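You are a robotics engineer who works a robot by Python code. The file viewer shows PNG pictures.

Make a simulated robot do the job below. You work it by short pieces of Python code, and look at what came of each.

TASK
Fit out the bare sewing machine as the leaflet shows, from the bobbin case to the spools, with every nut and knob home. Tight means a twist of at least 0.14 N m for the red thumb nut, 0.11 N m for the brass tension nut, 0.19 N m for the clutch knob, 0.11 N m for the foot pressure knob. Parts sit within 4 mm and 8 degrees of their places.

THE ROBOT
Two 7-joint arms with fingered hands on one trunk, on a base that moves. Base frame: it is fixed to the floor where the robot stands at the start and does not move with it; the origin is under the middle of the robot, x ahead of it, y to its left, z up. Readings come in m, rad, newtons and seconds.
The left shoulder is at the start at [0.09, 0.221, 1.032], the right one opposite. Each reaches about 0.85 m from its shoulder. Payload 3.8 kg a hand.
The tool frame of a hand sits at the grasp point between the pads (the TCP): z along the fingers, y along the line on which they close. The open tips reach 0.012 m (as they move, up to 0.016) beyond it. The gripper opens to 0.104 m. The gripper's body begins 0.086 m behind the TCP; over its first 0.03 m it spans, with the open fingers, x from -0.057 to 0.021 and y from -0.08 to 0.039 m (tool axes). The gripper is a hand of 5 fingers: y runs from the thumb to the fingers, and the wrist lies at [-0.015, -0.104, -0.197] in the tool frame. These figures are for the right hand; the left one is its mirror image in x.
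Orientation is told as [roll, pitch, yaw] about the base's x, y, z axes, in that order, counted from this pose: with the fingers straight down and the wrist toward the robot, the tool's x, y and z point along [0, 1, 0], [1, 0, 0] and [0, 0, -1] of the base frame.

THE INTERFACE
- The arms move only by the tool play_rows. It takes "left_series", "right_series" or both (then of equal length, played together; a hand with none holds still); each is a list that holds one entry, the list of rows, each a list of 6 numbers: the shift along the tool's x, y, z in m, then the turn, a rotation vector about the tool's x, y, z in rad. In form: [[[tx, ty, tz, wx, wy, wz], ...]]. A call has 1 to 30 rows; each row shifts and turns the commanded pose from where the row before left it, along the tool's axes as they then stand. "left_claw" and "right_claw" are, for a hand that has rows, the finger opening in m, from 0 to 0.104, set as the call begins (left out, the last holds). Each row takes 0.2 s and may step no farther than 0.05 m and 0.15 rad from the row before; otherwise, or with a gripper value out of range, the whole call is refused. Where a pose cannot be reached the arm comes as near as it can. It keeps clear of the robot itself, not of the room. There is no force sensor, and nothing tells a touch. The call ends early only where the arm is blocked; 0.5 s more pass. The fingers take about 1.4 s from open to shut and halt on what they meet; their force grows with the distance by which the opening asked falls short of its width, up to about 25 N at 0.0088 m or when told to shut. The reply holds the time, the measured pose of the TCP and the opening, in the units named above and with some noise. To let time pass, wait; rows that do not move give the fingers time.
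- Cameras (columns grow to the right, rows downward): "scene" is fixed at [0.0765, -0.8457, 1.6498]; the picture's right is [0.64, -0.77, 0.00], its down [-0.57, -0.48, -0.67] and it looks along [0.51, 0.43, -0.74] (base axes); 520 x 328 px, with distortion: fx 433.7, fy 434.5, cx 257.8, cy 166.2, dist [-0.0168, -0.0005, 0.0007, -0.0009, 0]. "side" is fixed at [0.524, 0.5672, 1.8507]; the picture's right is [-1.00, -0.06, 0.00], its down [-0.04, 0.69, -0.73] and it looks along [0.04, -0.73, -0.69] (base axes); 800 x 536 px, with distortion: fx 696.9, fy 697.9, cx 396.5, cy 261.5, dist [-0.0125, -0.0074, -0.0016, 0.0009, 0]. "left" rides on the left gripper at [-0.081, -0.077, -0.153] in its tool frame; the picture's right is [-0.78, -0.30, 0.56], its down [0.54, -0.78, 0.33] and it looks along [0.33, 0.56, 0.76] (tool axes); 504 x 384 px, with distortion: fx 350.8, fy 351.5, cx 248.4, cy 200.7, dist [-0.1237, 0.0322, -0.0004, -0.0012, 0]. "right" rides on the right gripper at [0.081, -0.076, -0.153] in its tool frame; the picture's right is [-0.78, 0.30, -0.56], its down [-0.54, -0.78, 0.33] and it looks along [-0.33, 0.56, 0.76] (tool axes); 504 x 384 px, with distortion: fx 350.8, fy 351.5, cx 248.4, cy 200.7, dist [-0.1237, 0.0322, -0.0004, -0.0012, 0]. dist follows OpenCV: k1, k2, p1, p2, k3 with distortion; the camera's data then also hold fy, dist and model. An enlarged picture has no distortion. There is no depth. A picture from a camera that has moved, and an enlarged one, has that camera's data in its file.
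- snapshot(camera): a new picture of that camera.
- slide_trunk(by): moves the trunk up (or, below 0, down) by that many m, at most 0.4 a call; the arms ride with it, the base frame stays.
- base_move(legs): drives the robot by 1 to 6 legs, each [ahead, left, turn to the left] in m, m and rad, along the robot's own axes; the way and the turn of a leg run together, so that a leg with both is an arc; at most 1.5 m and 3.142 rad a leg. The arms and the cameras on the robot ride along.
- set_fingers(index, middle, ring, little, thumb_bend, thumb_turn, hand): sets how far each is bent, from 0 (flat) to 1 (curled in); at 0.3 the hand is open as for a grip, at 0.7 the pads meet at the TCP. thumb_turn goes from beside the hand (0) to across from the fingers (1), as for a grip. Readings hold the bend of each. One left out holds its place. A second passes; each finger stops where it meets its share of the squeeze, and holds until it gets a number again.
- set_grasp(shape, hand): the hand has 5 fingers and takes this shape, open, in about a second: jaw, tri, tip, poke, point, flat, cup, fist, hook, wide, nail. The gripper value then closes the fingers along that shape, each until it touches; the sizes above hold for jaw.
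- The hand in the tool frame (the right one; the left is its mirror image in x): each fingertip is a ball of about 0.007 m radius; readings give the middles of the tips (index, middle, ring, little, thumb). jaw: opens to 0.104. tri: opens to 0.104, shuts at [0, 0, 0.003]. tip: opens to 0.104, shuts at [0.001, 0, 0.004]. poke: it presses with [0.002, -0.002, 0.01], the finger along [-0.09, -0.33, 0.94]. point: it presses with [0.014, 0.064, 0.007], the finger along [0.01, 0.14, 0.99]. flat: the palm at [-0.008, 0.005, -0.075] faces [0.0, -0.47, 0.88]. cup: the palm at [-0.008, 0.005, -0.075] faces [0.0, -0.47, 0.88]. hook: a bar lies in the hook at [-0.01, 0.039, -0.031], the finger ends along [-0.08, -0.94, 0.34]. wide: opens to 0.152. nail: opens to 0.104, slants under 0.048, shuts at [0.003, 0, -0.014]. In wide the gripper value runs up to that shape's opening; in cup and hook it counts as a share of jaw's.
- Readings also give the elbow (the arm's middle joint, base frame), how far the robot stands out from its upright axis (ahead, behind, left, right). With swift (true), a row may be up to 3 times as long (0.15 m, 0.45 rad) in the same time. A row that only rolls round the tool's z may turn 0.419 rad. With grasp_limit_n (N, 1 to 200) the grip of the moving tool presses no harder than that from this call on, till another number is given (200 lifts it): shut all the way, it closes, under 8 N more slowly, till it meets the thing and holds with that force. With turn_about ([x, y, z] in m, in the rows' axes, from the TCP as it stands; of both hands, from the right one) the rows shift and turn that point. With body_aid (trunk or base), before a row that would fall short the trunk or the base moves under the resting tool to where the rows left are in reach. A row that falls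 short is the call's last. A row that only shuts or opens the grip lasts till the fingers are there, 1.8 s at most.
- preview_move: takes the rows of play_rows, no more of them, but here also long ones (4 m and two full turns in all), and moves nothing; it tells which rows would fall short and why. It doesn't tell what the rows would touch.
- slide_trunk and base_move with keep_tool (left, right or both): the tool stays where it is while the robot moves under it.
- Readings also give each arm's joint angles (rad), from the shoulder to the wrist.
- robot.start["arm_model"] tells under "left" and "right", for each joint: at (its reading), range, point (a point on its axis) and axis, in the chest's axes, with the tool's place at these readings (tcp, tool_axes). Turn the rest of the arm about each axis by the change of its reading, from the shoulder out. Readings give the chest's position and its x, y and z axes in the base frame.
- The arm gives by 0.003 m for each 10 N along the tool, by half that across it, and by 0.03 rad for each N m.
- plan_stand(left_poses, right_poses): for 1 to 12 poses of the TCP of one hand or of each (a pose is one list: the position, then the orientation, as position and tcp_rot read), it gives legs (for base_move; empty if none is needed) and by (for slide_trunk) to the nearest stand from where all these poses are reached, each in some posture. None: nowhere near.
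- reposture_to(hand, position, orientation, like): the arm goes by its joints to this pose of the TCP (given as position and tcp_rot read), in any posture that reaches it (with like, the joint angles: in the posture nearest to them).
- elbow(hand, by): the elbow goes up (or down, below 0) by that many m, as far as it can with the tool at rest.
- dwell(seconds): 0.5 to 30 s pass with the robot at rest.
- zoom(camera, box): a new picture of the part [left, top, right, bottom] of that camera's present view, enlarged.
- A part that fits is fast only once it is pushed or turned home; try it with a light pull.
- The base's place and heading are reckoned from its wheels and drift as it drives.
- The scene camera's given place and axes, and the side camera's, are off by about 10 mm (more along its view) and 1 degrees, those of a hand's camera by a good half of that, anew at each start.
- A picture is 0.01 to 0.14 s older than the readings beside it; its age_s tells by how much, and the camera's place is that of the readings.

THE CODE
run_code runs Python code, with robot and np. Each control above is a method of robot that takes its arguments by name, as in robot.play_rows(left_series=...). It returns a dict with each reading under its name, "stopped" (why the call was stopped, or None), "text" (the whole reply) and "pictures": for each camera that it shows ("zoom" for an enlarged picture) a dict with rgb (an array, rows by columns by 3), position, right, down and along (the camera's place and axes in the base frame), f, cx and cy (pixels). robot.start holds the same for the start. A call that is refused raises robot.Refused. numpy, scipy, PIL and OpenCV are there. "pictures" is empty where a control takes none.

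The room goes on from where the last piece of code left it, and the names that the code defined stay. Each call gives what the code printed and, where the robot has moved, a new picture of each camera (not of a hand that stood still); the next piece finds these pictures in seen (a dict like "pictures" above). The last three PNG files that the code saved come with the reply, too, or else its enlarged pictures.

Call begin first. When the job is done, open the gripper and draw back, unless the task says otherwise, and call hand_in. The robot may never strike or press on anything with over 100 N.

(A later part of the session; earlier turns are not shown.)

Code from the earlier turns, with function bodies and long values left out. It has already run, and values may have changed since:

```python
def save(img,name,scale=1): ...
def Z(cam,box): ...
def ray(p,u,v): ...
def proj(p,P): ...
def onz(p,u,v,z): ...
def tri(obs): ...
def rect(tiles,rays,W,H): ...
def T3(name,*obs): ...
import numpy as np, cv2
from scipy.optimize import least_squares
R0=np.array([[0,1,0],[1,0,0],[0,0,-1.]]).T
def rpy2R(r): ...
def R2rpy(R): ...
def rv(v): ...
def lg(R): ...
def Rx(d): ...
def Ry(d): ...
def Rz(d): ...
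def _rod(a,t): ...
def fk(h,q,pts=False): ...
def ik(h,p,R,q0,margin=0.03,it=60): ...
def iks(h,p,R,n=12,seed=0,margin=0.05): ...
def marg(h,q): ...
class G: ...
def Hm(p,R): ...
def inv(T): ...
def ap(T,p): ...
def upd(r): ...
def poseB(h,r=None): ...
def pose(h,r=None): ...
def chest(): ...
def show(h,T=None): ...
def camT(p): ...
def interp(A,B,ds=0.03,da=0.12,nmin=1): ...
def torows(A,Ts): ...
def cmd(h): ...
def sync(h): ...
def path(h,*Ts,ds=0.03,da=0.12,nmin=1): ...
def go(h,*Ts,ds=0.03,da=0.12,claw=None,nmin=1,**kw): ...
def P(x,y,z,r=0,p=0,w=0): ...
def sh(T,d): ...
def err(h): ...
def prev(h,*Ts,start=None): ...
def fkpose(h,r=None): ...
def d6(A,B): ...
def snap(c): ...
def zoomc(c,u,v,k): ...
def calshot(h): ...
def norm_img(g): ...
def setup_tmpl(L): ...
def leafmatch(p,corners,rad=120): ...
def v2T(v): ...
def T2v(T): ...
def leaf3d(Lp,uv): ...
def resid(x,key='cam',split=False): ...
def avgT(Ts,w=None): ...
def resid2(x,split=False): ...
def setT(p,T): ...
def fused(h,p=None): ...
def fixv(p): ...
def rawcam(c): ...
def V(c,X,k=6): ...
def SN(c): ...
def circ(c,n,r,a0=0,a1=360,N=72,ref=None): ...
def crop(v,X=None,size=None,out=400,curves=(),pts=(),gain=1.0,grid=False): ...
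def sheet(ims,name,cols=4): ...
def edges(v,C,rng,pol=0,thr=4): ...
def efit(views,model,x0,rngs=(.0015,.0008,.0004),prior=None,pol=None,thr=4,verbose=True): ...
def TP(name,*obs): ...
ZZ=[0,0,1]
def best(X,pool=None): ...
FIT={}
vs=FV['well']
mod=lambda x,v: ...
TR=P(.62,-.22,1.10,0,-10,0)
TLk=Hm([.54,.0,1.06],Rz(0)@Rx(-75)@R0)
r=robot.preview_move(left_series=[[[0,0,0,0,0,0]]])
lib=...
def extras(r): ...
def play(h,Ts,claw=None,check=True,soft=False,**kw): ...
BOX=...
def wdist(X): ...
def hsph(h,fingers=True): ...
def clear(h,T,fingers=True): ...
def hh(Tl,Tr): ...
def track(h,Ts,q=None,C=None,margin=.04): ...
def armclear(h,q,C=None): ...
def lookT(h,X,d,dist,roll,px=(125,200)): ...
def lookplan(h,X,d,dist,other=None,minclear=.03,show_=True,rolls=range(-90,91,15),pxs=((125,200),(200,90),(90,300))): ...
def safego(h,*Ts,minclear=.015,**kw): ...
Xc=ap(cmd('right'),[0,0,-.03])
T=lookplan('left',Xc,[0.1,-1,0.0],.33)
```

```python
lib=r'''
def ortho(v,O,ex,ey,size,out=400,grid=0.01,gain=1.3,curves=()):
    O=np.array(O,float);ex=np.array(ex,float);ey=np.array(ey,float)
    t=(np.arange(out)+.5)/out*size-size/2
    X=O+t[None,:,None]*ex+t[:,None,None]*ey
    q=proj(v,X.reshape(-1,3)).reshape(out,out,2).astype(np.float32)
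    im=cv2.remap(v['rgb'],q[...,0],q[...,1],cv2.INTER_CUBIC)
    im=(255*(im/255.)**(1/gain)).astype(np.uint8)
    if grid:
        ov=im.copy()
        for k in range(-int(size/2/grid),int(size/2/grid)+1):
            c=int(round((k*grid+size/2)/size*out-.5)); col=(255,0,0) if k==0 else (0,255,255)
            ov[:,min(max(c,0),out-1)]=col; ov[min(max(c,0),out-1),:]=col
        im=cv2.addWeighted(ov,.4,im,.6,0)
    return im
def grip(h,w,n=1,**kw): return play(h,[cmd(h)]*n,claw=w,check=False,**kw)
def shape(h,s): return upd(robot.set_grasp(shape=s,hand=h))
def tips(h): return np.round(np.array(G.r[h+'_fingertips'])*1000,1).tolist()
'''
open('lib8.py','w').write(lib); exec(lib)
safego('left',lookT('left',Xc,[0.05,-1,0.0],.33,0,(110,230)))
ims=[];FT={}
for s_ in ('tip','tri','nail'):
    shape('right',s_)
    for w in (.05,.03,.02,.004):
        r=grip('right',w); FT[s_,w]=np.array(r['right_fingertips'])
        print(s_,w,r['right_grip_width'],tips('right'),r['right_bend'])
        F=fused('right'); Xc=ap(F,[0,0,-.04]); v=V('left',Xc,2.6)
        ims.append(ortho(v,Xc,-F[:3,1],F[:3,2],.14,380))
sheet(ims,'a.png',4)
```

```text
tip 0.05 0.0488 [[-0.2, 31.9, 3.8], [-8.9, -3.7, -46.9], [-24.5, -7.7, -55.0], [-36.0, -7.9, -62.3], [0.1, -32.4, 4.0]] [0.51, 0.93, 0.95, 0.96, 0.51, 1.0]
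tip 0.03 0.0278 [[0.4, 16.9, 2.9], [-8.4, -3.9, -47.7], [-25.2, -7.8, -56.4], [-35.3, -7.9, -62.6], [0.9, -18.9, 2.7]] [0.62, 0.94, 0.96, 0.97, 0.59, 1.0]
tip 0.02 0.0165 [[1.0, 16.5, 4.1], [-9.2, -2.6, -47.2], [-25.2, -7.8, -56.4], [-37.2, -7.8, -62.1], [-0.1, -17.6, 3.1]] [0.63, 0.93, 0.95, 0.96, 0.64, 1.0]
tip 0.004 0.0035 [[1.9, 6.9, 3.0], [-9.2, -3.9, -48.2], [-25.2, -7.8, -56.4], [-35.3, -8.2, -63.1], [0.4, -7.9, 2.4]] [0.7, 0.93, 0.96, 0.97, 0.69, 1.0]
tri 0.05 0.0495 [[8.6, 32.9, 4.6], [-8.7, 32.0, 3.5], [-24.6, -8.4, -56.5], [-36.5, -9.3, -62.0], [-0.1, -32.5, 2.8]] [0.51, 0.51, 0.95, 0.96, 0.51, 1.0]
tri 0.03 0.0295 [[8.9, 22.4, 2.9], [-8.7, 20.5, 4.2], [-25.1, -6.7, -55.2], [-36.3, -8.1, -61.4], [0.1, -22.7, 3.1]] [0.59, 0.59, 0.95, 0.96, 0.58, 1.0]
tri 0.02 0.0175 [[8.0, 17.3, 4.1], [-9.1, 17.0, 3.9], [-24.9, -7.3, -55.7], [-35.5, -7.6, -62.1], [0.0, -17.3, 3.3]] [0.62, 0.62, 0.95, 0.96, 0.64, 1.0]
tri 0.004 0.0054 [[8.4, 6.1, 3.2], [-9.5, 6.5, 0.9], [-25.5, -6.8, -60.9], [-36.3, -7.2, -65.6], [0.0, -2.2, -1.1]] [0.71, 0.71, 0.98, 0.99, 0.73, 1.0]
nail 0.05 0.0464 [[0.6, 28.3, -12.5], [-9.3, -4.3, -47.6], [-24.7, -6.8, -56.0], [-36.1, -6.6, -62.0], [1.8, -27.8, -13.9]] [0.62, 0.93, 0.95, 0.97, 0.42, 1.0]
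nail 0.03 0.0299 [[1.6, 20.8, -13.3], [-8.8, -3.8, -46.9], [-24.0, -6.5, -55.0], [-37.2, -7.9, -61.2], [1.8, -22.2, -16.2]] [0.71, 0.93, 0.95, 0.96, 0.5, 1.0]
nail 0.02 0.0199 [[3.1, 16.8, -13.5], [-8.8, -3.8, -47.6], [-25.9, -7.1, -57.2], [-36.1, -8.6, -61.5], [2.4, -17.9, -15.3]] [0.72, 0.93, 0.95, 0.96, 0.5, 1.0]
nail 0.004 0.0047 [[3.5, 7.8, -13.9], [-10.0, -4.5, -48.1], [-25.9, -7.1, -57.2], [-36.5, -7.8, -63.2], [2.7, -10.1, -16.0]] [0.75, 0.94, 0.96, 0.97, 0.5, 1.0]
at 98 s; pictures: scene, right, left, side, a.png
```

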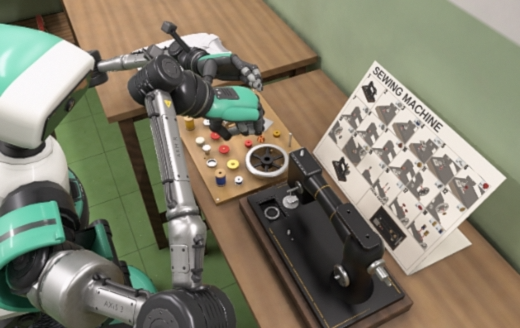

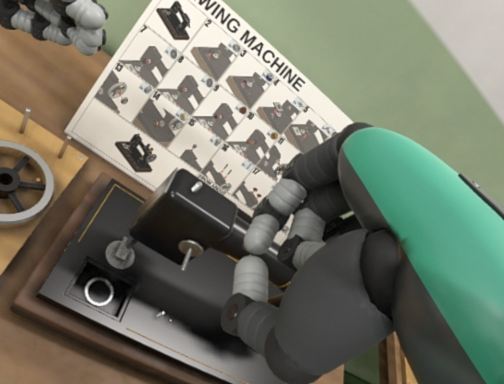

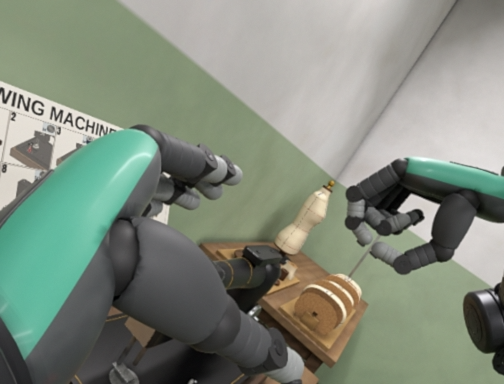

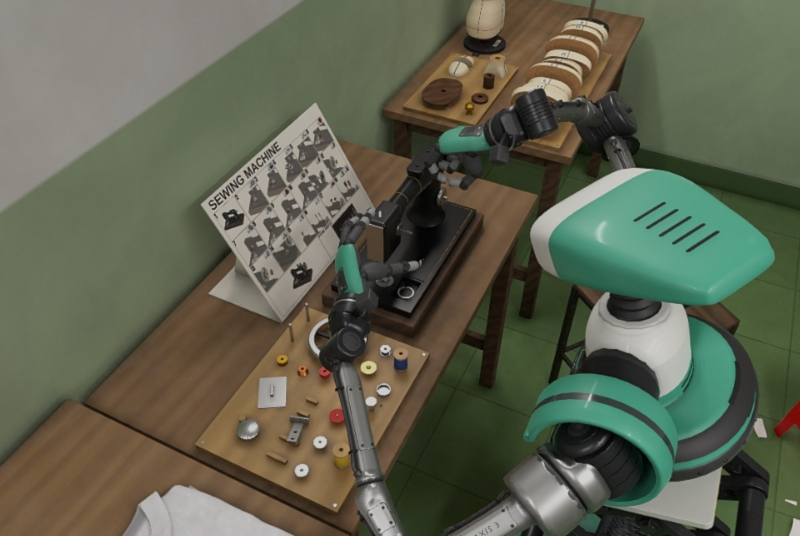

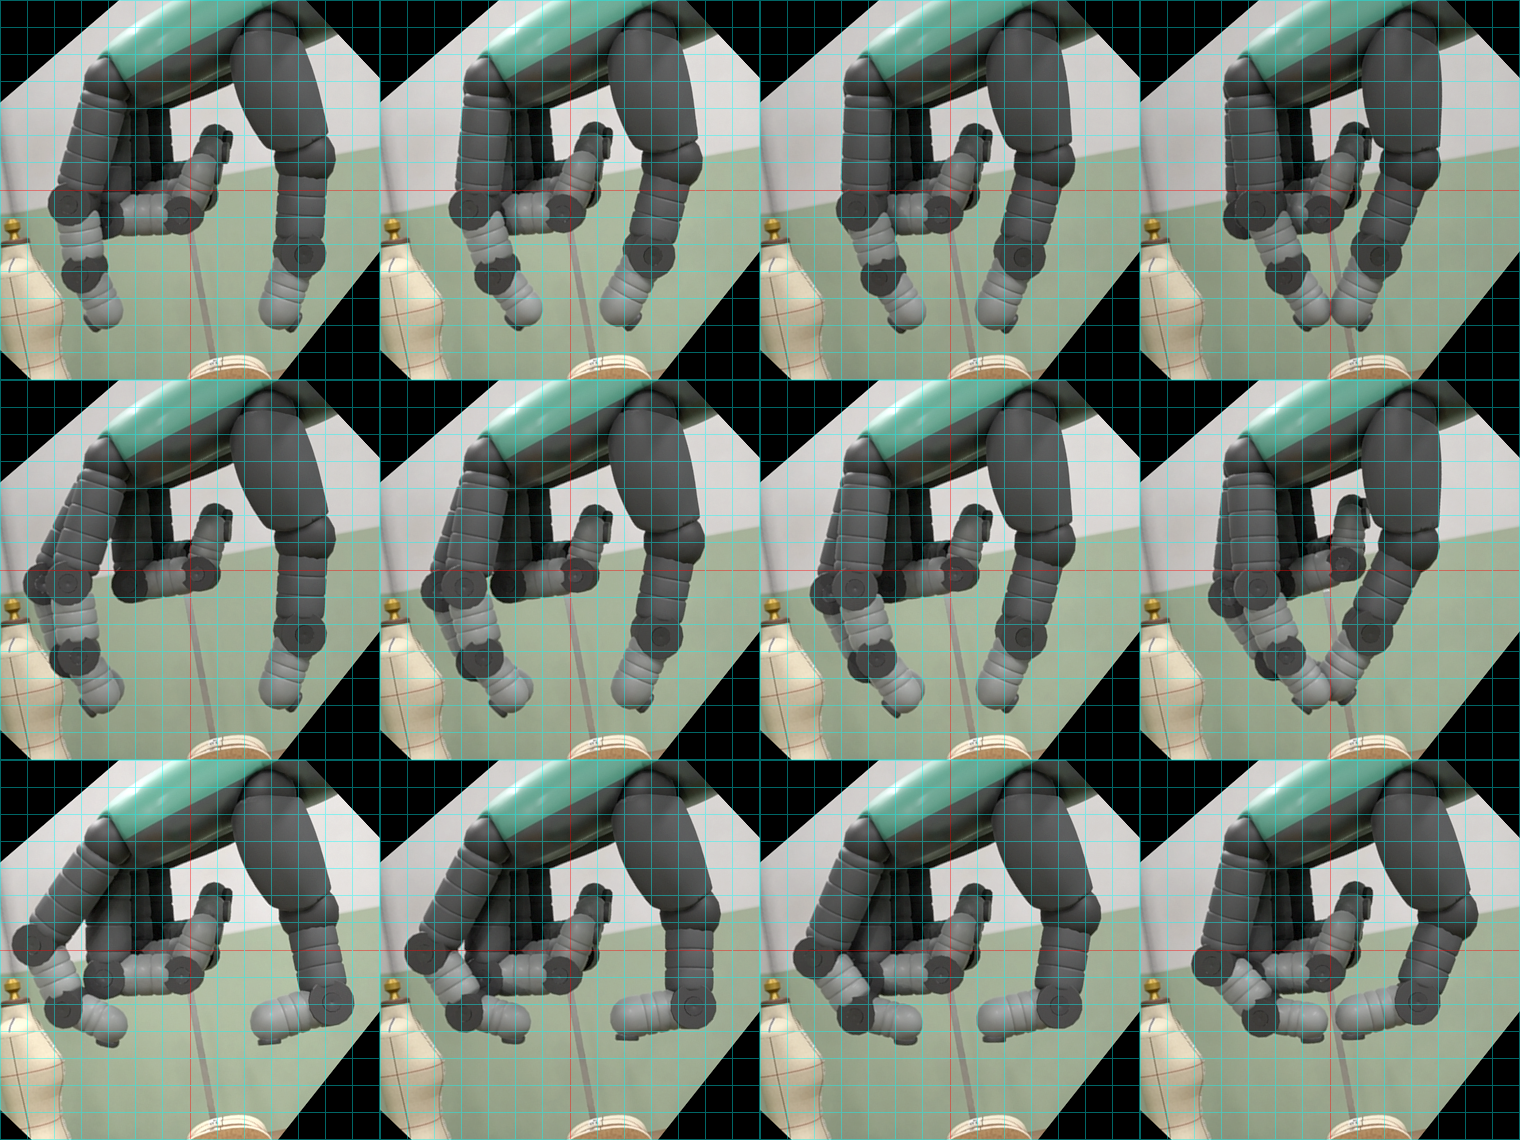

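```python
shape('right','tip')
safego('left',P(.62,.15,1.10,-40,-15,0),P(.52,.36,1.10,0,-20,-10))
lib=r'''
def leafpose(h,zs,F0):
    ms=[m for m in (leafmatch(z,G.LC,60) for z in zs) if m is not None]
    if not ms: return None
    uv=np.vstack([m[0] for m in ms]);xy=np.vstack([m[1] for m in ms]);X3=leaf3d(G.Lp,uv)
    def res(e):
        X=ap(inv(F0@v2T(e)@G.MC[h]),X3)
        return np.r_[((X[:,:2]/X[:,2:]-xy)*X[:,2:]).ravel()/1.5e-4,e[:3]/.01,e[3:]/.01]
    s=least_squares(res,np.zeros(6),x_scale=1e-3,loss='soft_l1')
    return F0@v2T(s.x)
'''
open('lib9.py','w').write(lib); exec(lib)
T0=P(.62,-.25,1.08,0,-10,0); go('right',T0)
Xl=leaf3d(G.Lp,np.array([[400,250.]]))[0]
base=None
for d in [(0,0,0),(0,0,0),(.5,0,0),(1,0,0),(1.5,0,0),(1,0,0),(1,.5,0),(1,1,0),(1,.5,0),(1,.5,-.5),(1,.5,-1),(1,.5,-3),(1,.5,-5),(0,0,0)]:
    r=play('right',[sh(T0,np.array(d)/1000)]*2,check=False)
    v=V('right',Xl,3); F=leafpose('right',[v],v['F'])
    print(d,'true',np.round((F[:3,3]-T0[:3,3])*1000,2),'fused',np.round((v['F'][:3,3]-T0[:3,3])*1000,2),'rd',err('right'),r['chest position'][2])
save(v['rgb'],'a.png',.5)
```

```text
(0, 0, 0) true [ 1.88 -0.91 -0.07] fused [ 1.62 -1.24  0.13] rd (array([ 1.2, -0.9,  0.1]), array([-0.45, -0.31, -0.14])) 1.0383
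(0, 0, 0) true [ 1.93 -0.78  0.14] fused [ 1.6  -1.25  0.14] rd (array([ 1.1, -1. ,  0.1]), array([-0.45, -0.31, -0.14])) 1.0383
(0.5, 0, 0) true [ 1.92 -0.81  0.12] fused [ 1.59 -1.25  0.14] rd (array([ 0.6, -1. ,  0.1]), array([-0.45, -0.31, -0.14])) 1.0383
(1, 0, 0) true [ 1.91 -0.79  0.07] fused [ 1.59 -1.25  0.14] rd (array([ 0.1, -1. ,  0.1]), array([-0.45, -0.31, -0.14])) 1.0383
(1.5, 0, 0) true [ 2.65  0.2  -0.41] fused [ 2.74  0.08 -0.41] rd (array([1.2, 1.3, 0. ]), array([-0.45, -0.31, -0.14])) 1.0383
(1, 0, 0) true [ 2.28 -0.78  0.42] fused [ 2.49 -0.63  0.3 ] rd (array([ 1. , -0.7,  0.2]), array([-0.45, -0.31, -0.14])) 1.0383
(1, 0.5, 0) true [ 1.71 -0.16  0.74] fused [1.84 0.06 0.6 ] rd (array([ 1.6, -0.8,  0.3]), array([-0.45, -0.31, -0.14])) 1.0383
(1, 1, 0) true [1.54 1.24 0.38] fused [1.22 1.55 0.44] rd (array([-0. ,  0.9,  0.8]), array([-0.45, -0.31, -0.14])) 1.0383
(1, 0.5, 0) true [1.27 0.3  1.02] fused [1.03 0.11 1.04] rd (array([ 0.3, -0.9,  1. ]), array([-0.45, -0.31, -0.14])) 1.0383
(1, 0.5, -0.5) true [ 1.5   0.52 -0.41] fused [ 1.28  0.62 -0.53] rd (array([ 0.1,  0.2, -0.9]), array([-0.45, -0.31, -0.14])) 1.0383
(1, 0.5, -1) true [ 1.45  0.42 -0.42] fused [ 1.14  0.68 -0.54] rd (array([-0. ,  0.1, -0.3]), array([-0.45, -0.31, -0.14])) 1.0383
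(1, 0.5, -3) true [ 1.64  0.19 -1.9 ] fused [ 1.41  0.39 -1.22] rd (array([ 0.8, -0.2,  1.3]), array([-0.45, -0.31, -0.14])) 1.0383
(1, 0.5, -5) true [ 1.88  0.16 -4.22] fused [ 1.78  0.6  -4.05] rd (array([1.2, 0.7, 1.1]), array([-0.45, -0.31, -0.14])) 1.0383
(0, 0, 0) true [ 0.43 -0.73  1.11] fused [ 0.25 -0.69  1.02] rd (array([ 1.7, -0.4,  1.3]), array([-0.45, -0.31, -0.14])) 1.0383
at 140 s; pictures: scene, right, left, side, a.png
```

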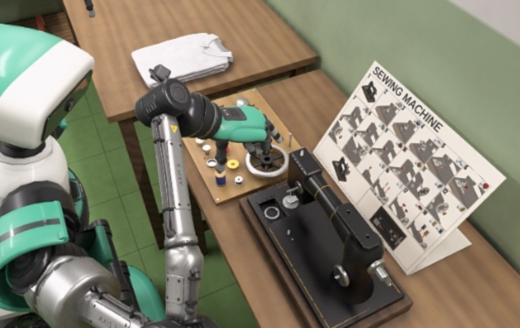

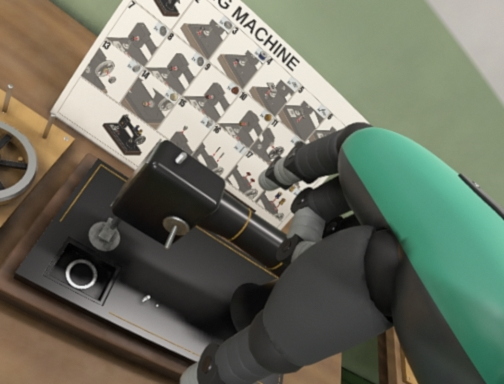

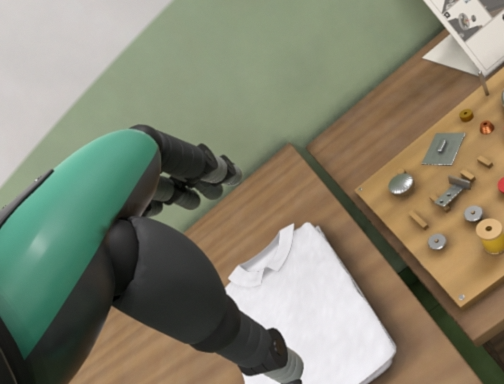

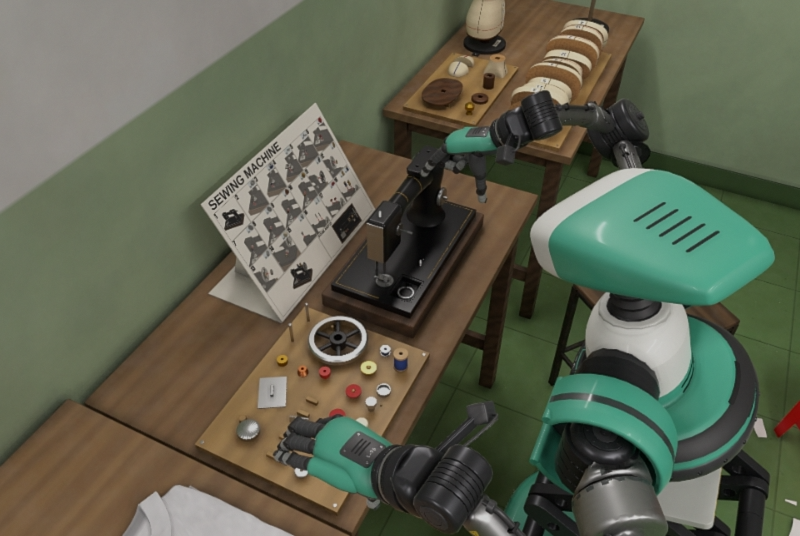

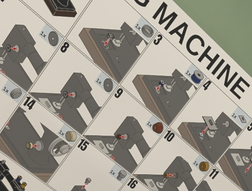

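```python
lib=r'''
CT=np.array([0,0,.0037])
def Rg(yaw=0,lean=0,pitch=0): return Rz(yaw)@R0@Rx(pitch)@Ry(lean)
def Tat(X,R,c=CT): return Hm(np.array(X,float)-R@c,R)
def FF(h): return fused(h,snap(h))
def settle(h,T,c=CT,tol=.00035,axes=None,tries=7,verbose=True,rot=True):
    A=np.eye(3) if axes is None else np.array(axes,float)
    best=None
    for k in range(tries+1):
        F=FF(h); e=ap(T,c)-ap(F,c); w=lg(T[:3,:3]@F[:3,:3].T)
        m=np.linalg.norm(A@e)
        if (m<tol*(1+.12*k) and np.linalg.norm(e)<.001 and (not rot or np.linalg.norm(w)<.012)) or k==tries: break
        if np.linalg.norm(e)>.008: print('settle: far',e); raise RuntimeError('far')
        C=cmd(h); g=1.0 if k==0 else 0.7
        R=rv(w*.8)@C[:3,:3] if (rot and np.linalg.norm(w)>.008) else C[:3,:3]
        play(h,[Tat(ap(C,c)+g*e,R,c)]*2,check=False)
    if verbose: print('settled',k,np.round(-e*1000,2),np.round(-np.degrees(w),2))
    return F
def rel(h,d,ds=.004,**kw): return go(h,sh(cmd(h),np.array(d,float)),ds=ds,**kw)
'''
open('lib10.py','w').write(lib); exec(lib)
ZT=0.7743
go('right',P(.50,-.50,1.08,0,-20,10))
shape('left','tip'); grip('left',.038)
Rp=Rg(-15,25); Rw=Rg(-78,25)
Xp=np.r_[FIT['case'][:2],ZT+.0082]
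Tw=Tat([.6926,-.2097,.812],Rw)
print(prev('left',Tat(Xp+[0,0,.1],Rp),Tat(Xp,Rp),Tat(Xp+[0,0,.09],Rp),sh(Tw,[-.03,0.03,.06]),Tw))
qs=track('left',path('left',Tat(Xp+[0,0,.1],Rp),Tat(Xp,Rp),Tat(Xp+[0,0,.09],Rp),sh(Tw,[-.03,0.03,.06]),Tw)); print(qs and (qs[-1],armclear('left',qs[-1]),clear('left',Tw,False)))
safego('left',Tat(Xp+[0,0,.1],Rp)); go('left',Tat(Xp+[0,0,.025],Rp),ds=.015)
F=settle('left',Tat(Xp+[0,0,.025],Rp))
vl=V('left',ap(F,[0,0,.012]),3); vs=V('side',Xp); vc=V('scene',Xp)
tb=[ap(F,np.array([0,s*.026,.0037])) for s in (1,-1)]
def sph(v,c,r=.007): return circ(c,c-v['position'],r)
sheet([crop(v,Xp+[0,0,.015],.09,500,[sph(v,c) for c in tb]+[circ(np.r_[FIT['case'][:2],.7835],ZZ,.0133)]) for v in (vl,vs,vc)],'a.png',3)
print(tips('left'),G.r['left_grip_width'])
```

```text
left hand would fall short: row 1 (row 1: joint 4 at its end (1 is at the shoulder); short by 0.24 m and 0.332 rad; another posture of the arm reaches the last pose; with body_aid the robot looks for a place from which the rows are in reach)
left fingertips at the last pose, as now bent (base frame): [[0.555, -0.483, 0.814], [0.547, -0.451, 0.864], [0.559, -0.45, 0.878], [0.566, -0.451, 0.888], [0.564, -0.431, 0.815]]
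None
PREVIEW left hand would fall short: row 7, 8, 9 (row 7: joint 4 at its end (1 is at the shoulder); short by 0.03 m and 0.035 rad; another posture of the arm reaches the last pose; with body_aid the robot looks for a place from which the rows are in reach)
left fingertips at the last pose, as now bent (base frame): [[0.611, -0.236, 0.885], [0.578, -0.229, 0.935], [0.583, -0.218, 0.949], [0.587, -0.211, 0.959], [0.568, -0.204, 0.886]]
Traceback (most recent call last):
  File "code27", line 30, in <module>
    safego('left',Tat(Xp+[0,0,.1],Rp)); go('left',Tat(Xp+[0,0,.025],Rp),ds=.015)
    ~~~~~~^^^^^^^^^^^^^^^^^^^^^^^^^^^^
RuntimeError: preview
at 148 s; pictures: scene, right, left, side
```

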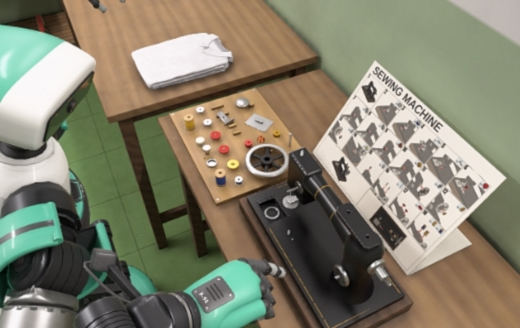

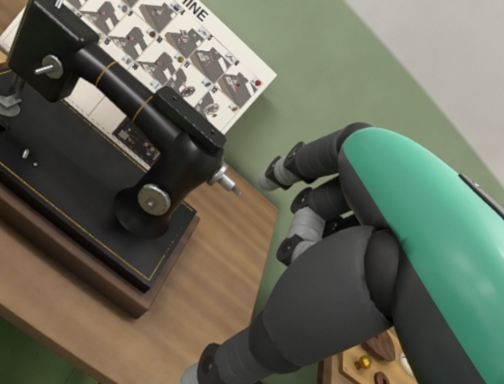

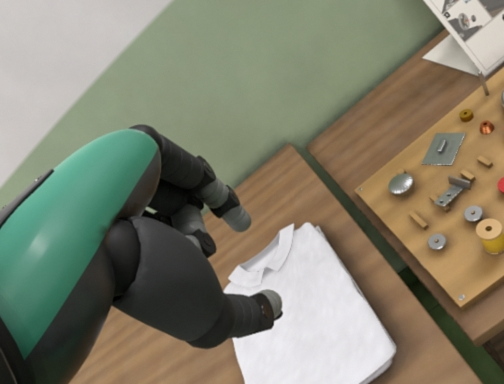

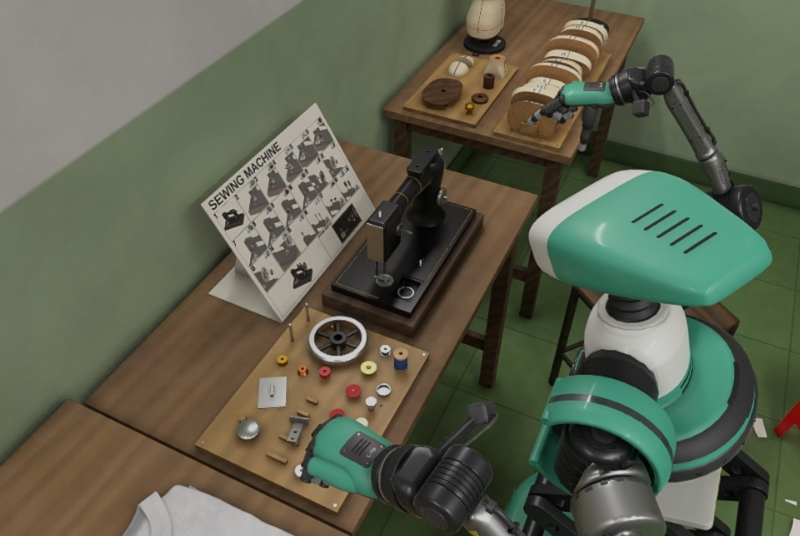

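```python
TRK=[chest()]
print(T2v(chest()))
for k in range(2):
    a,b=pose('left'),pose('right')
    r=upd(robot.slide_trunk(by=0.1)); r=upd(robot.dwell(seconds=.5)); print(extras(r)); TRK.append(chest()); print(T2v(chest()),r['trunk travel left (down, up)'],d6(a,pose('left')),d6(b,pose('right')))
sync('left');sync('right')
print(show('left'),'\n',show('right'))
pp=path('left',Tat(Xp+[0,0,.1],Rp),Tat(Xp,Rp),Tat(Xp+[0,0,.09],Rp),sh(Tw,[-.03,0.03,.06]),Tw)
print(prev('left',Tat(Xp+[0,0,.1],Rp),Tat(Xp,Rp),Tat(Xp+[0,0,.09],Rp),sh(Tw,[-.03,0.03,.06]),Tw))
qs=track('left',pp); print(qs and (qs[-1],armclear('left',qs[-1]),clear('left',Tw,False)))
```

```text
[ 0.207  -0.0702  1.0364 -0.0011  0.2974  0.0076]
{}
[ 0.1628 -0.0725  1.1476 -0.0006  0.147   0.0076] [-0.221, 0.236] [  1.39  33.47 -92.75  -0.06   0.3    0.27] [ -1.12  38.41 -92.62   0.11   0.33  -0.11]
{}
[ 0.1377 -0.0717  1.2476 -0.0002  0.0515  0.0076] [-0.321, 0.136] [  0.51  36.51 -94.82   0.06   0.02  -0.05] [ -0.54  32.62 -94.76   0.11  -0.1    0.11]
left p=[0.5218 0.3614 1.3034] rpy=[  0.3 -20.1 -10.2] w=0.037 q=[ 1.4   2.02 -0.76  2.04  1.98 -1.05 -0.02] 
 right p=[ 0.4999 -0.502   1.2806] rpy=[ -0.1 -20.1   9.9] w=0.0969 q=[ 1.5   2.14 -0.89  2.14  2.02 -1.01 -0.06]
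every row is in reach
left fingertips at the last pose, as now bent (base frame): [[0.552, -0.486, 0.813], [0.545, -0.453, 0.863], [0.556, -0.452, 0.877], [0.564, -0.453, 0.887], [0.562, -0.433, 0.814]]
(array([ 1.0733,  0.064 , -1.533 ,  1.0876,  0.8066, -0.593 , -0.2752]), np.float64(0.09654249004234439), np.float64(0.000833687369272744))
at 155 s; pictures: scene, right, left, side
```

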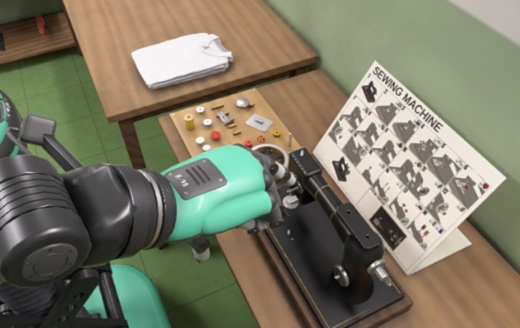

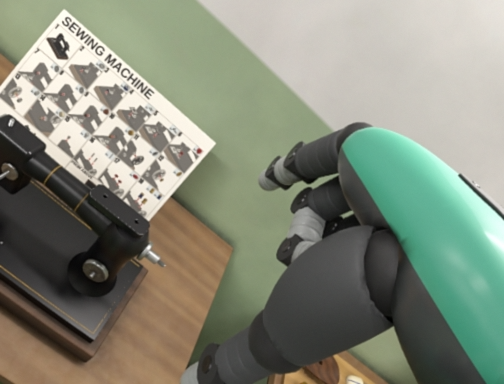

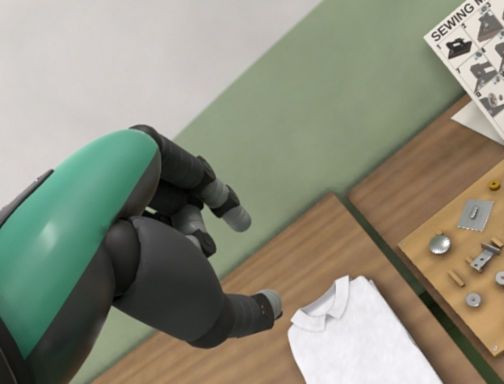

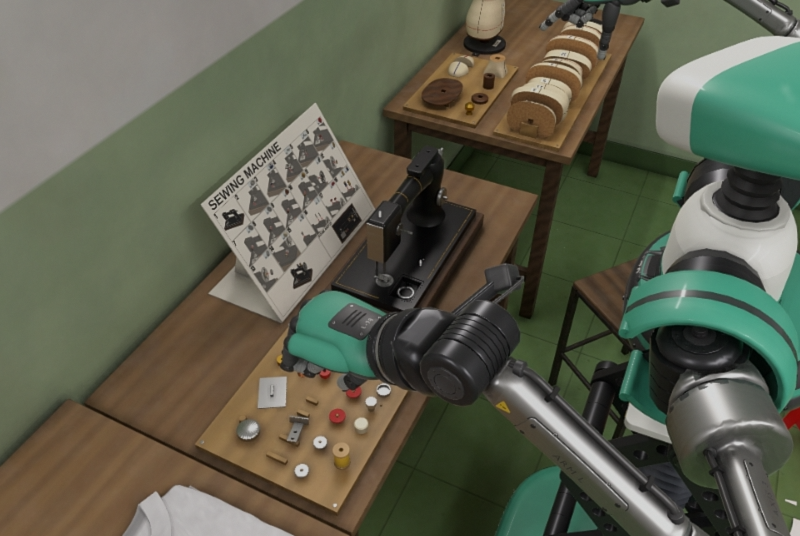

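```python
G.box=[b for b in BOX if b[0]!=(.70,-.268,.917)]+[((.701,-.257,.927),(.73,-.251,.933)),((.727,-.268,.917),(.735,-.241,.943))]
lib=r'''
def trunk(z):
    r=upd(robot.slide_trunk(by=float(z-chest()[2,3]))); r=upd(robot.dwell(seconds=.5)); sync('left');sync('right'); print('chest',T2v(chest()),extras(r))
def sph(v,c,r=.007): return circ(c,np.array(c)-v['position'],r)
'''
open('lib11.py','w').write(lib); exec(lib)
trunk(1.17)
print(clear('left',Tw,False))
print(prev('left',Tat(Xp+[0,0,.1],Rp),Tat(Xp,Rp),Tat(Xp+[0,0,.09],Rp),sh(Tw,[-.03,0.03,.06]),Tw))
go('right',P(.52,-.58,1.05,0,-20,10))
safego('left',Tat(Xp+[0,0,.1],Rp)); go('left',Tat(Xp+[0,0,.025],Rp),ds=.015)
F=settle('left',Tat(Xp+[0,0,.025],Rp))
vl=V('left',ap(F,[0,0,.012]),3); vs=V('side',Xp); vc=V('scene',Xp)
tb=[ap(F,np.array([0,s*.026,.0037])) for s in (1,-1)]
sheet([crop(v,Xp+[0,0,.015],.09,500,[sph(v,c) for c in tb]+[circ(np.r_[FIT['case'][:2],.7835],ZZ,.0133)]) for v in (vl,vs,vc)],'a.png',3)
print(tips('left'),G.r['left_grip_width'])
```

```text
chest [ 0.1578 -0.0718  1.1687 -0.0005  0.1222  0.0076] {}
0.013314899836458411
every row is in reach
left fingertips at the last pose, as now bent (base frame): [[0.556, -0.484, 0.811], [0.548, -0.452, 0.861], [0.56, -0.451, 0.875], [0.567, -0.452, 0.885], [0.565, -0.432, 0.812]]
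settled 5 [ 0.38  0.01 -0.09] [-0.13 -0.18  0.16]
[[0.2, 26.0, 4.4], [8.7, -3.6, -46.8], [25.1, -6.9, -55.6], [35.7, -7.2, -61.0], [0.3, -27.0, 3.0]] 0.037
at 174 s; pictures: scene, right, left, side, a.png
```

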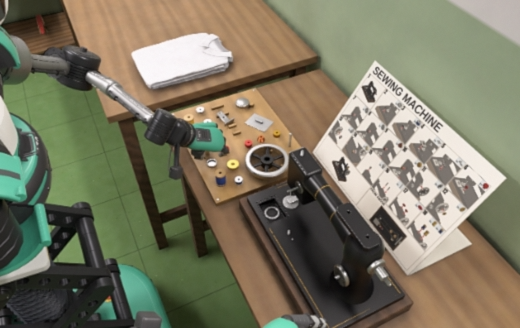

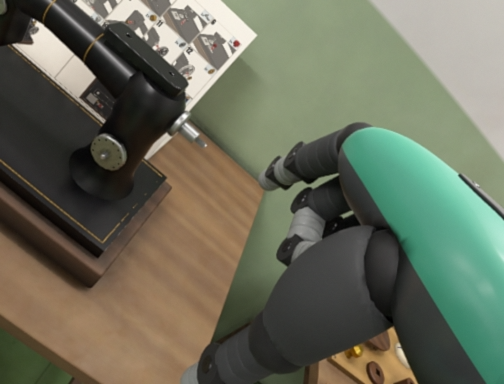

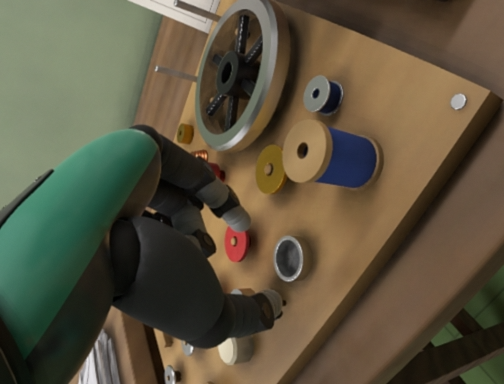

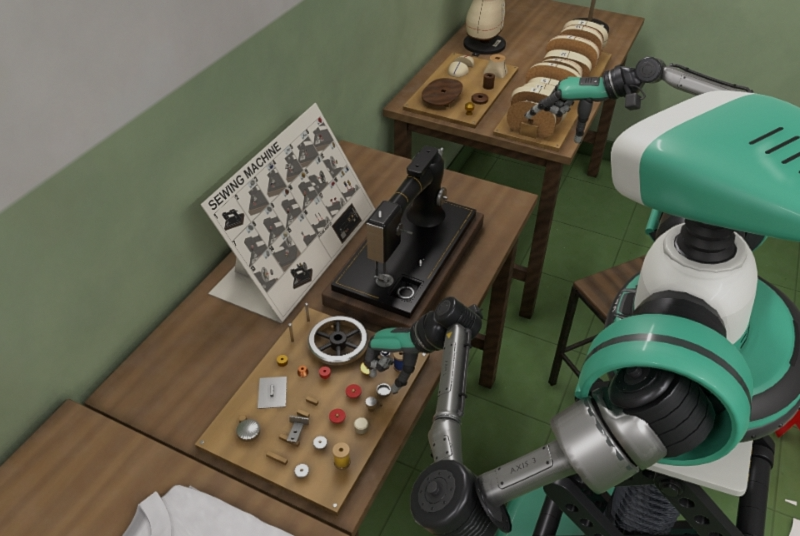

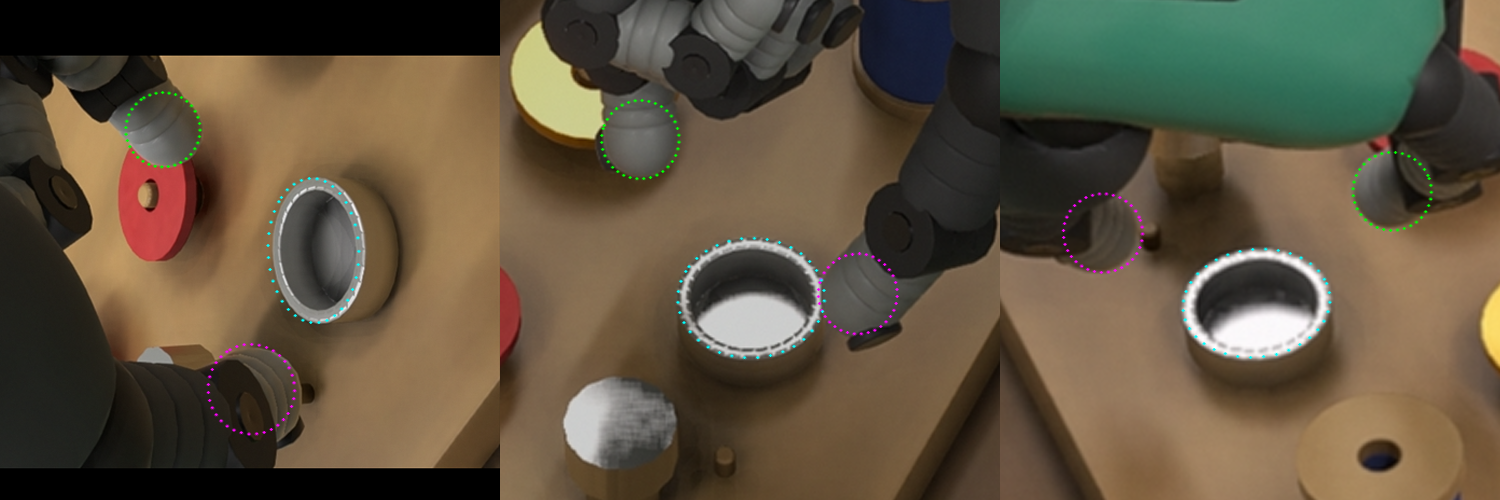

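```python
lib=r'''
def withE(v,e,h):
    F=Hm(v['F'][:3,3]+e[:3],rv(e[3:6])@v['F'][:3,:3]); q=setT(v,F@G.MC[h]); q['F']=F; return q
def locfit(h,views,curves,sig=(.001,.002),rngs=(.002,.001,.0005),verbose=True):
    e=np.zeros(6)
    for rng in rngs:
        E=[[edges(withE(v,e,h),C,rng) for C in cs] for v,cs in zip(views,curves)]
        def res(e,split=False):
            o=[np.concatenate([(np.sum((proj(withE(v,e,h),C)-p)*n,1)*sc)[ok] for C,(p,n,ok,sc) in zip(cs,Ev)]) for v,cs,Ev in zip(views,curves,E)]
            return o if split else np.concatenate(o+[e[:3]/sig[0]*.3,e[3:]/sig[1]*.3])
        e=least_squares(res,e,loss='cauchy',f_scale=max(.08,rng*250),x_scale=1e-3).x
    if verbose: print('  loc',np.round(e[:3]*1000,2),np.round(np.degrees(e[3:]),2),[(int((abs(o)<.15).sum()),len(o)) for o in res(e,True)])
    return e
'''
open('lib12.py','w').write(lib); exec(lib)
names=['felt1','washer','bobbin','blue','brass']
vs_=[V('left',FIT[k][:3],5) for k in names]
cs_=[[circ(FIT[k][:3],ZZ,FIT[k][3])] for k in names]
e=locfit('left',vs_,cs_)
vk=withE(V('left',FIT['case'][:3],6),e,'left')
sheet([crop(withE(v,e,'left'),FIT[k][:3],.04,380,c) for v,k,c in zip(vs_,names,cs_)]+[crop(vk,FIT['case'][:3]-[0,0,.004],.04,380,[circ(np.r_[FIT['case'][:2],z],ZZ,r_) for z,r_ in ((.7833,.0133),(.7743,.0133),(.7833,.011))])],'a.png',3)
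for s_,c in zip((1,-1),tb):
    x=efit([vs,vc],lambda x,v:[sph(v,x[:3],x[3])],np.r_[c,.007],rngs=(.001,.0006),prior=[.001,.001,.001,.0002]); print(ap(inv(F),x[:3]))
```

```text
loc [0.46 0.21 0.87] [-0.03  0.03 -0.03] [(50, 53), (33, 66), (72, 72), (63, 72), (67, 71)]
  fit [0.6553 0.0142 0.808  0.0069] [(41, 49, 0.06), (35, 68, 0.14)]
[0.0003 0.0259 0.0032]
  fit [0.6041 0.0281 0.8076 0.0072] [(17, 43, 0.27), (32, 46, 0.08)]
[ 0.0004 -0.0271  0.0036]
at 178 s; pictures: a.png
```

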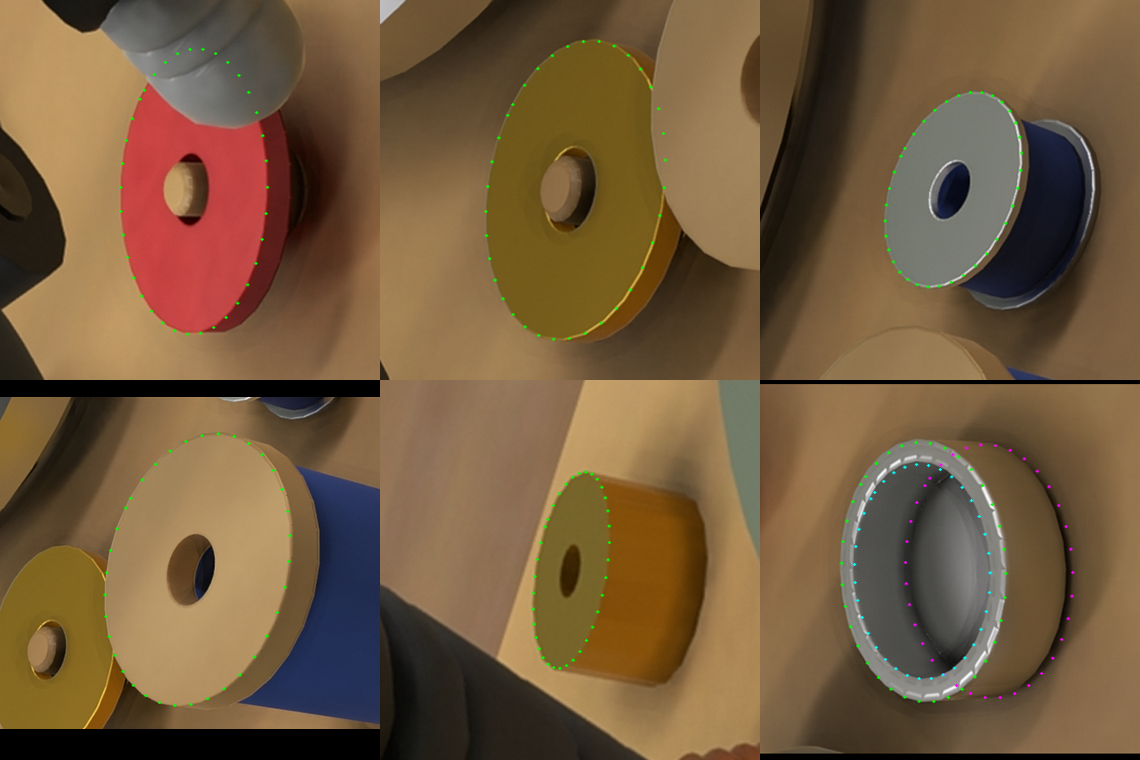

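```python
Xg=np.r_[FIT['case'][:2],ZT+.0075]
rel('left',[0,0,-.023],ds=.008)
F=settle('left',Tat(Xg,Rp),tol=.0005)
v0=V('left',Xg,4)
r=grip('left',0.0,grasp_limit_n=7); print(r['left_grip_width'],tips('left'),extras(r))
v1=V('left',Xg,4)
rel('left',[0,0,.02],ds=.005); print(G.r['left_grip_width'])
X=Xg+[0,0,.02]
v2=V('left',X,4); vs=V('side',X); vc=V('scene',X)
cc=[circ(np.r_[FIT['case'][:2],.7833],ZZ,.0133)]
sheet([crop(v0,Xg,.06,400,cc),crop(v1,Xg,.06,400,cc)]+[crop(v,X,.06,400,[c+[0,0,.02] for c in cc]) for v in (v2,vs,vc)],'a.png',3)
```

```text
settled 4 [-0.21 -0.07  0.58] [-0.14 -0.28  0.12]
0.0243 [[1.6, 20.7, 5.2], [8.7, -3.6, -46.8], [25.1, -6.9, -55.6], [35.7, -7.2, -61.0], [1.9, -21.8, 2.5]] {"left joints allow a turn about the tool's z of": [3.665, -1.396]}
0.0163
at 191 s; pictures: scene, left, side, a.png
```

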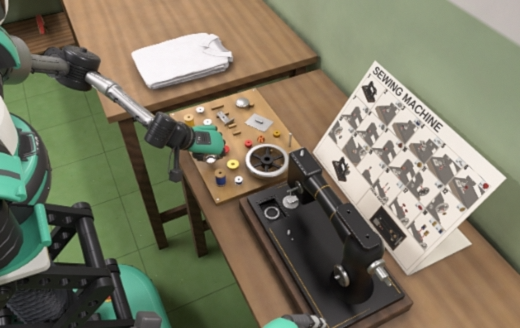

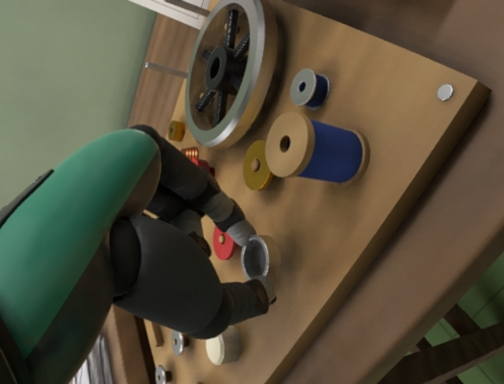

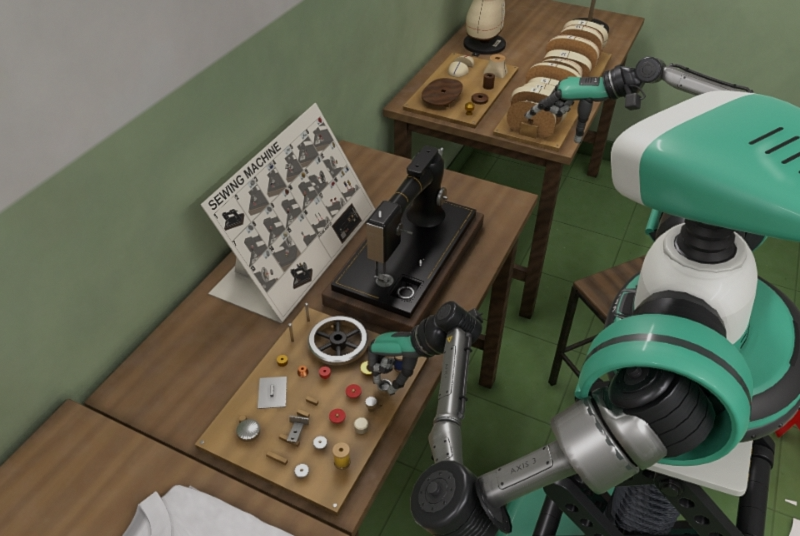

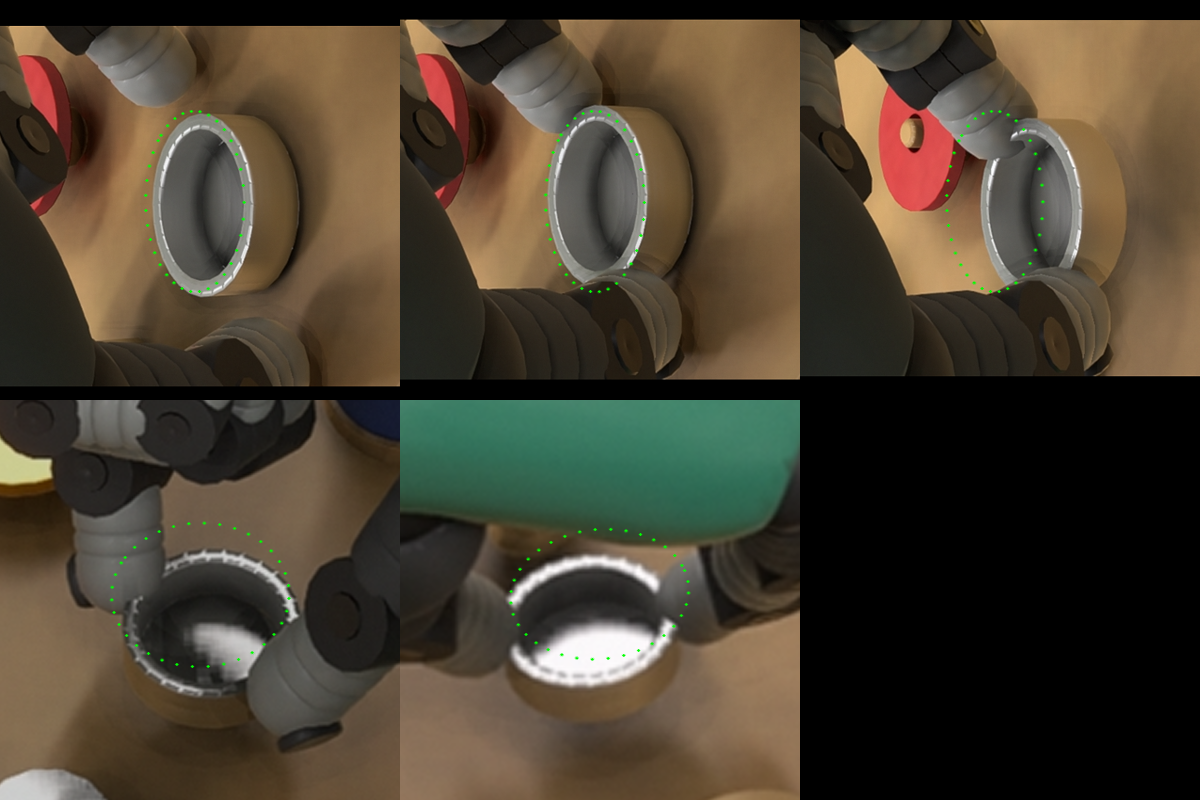

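```python
rel('left',[0,0,-.013],ds=.007); print(G.r['left_grip_width'])
v0=V('left',Xg,4)
grip('left',.038)
v1=V('left',Xg,4); vs=V('side',Xg); vc=V('scene',Xg)
sheet([crop(v,Xg,.06,400,cc) for v in (v0,v1,vs,vc)],'a.png',4)
```

```text
0.0172
at 197 s; pictures: scene, left, side, a.png
```

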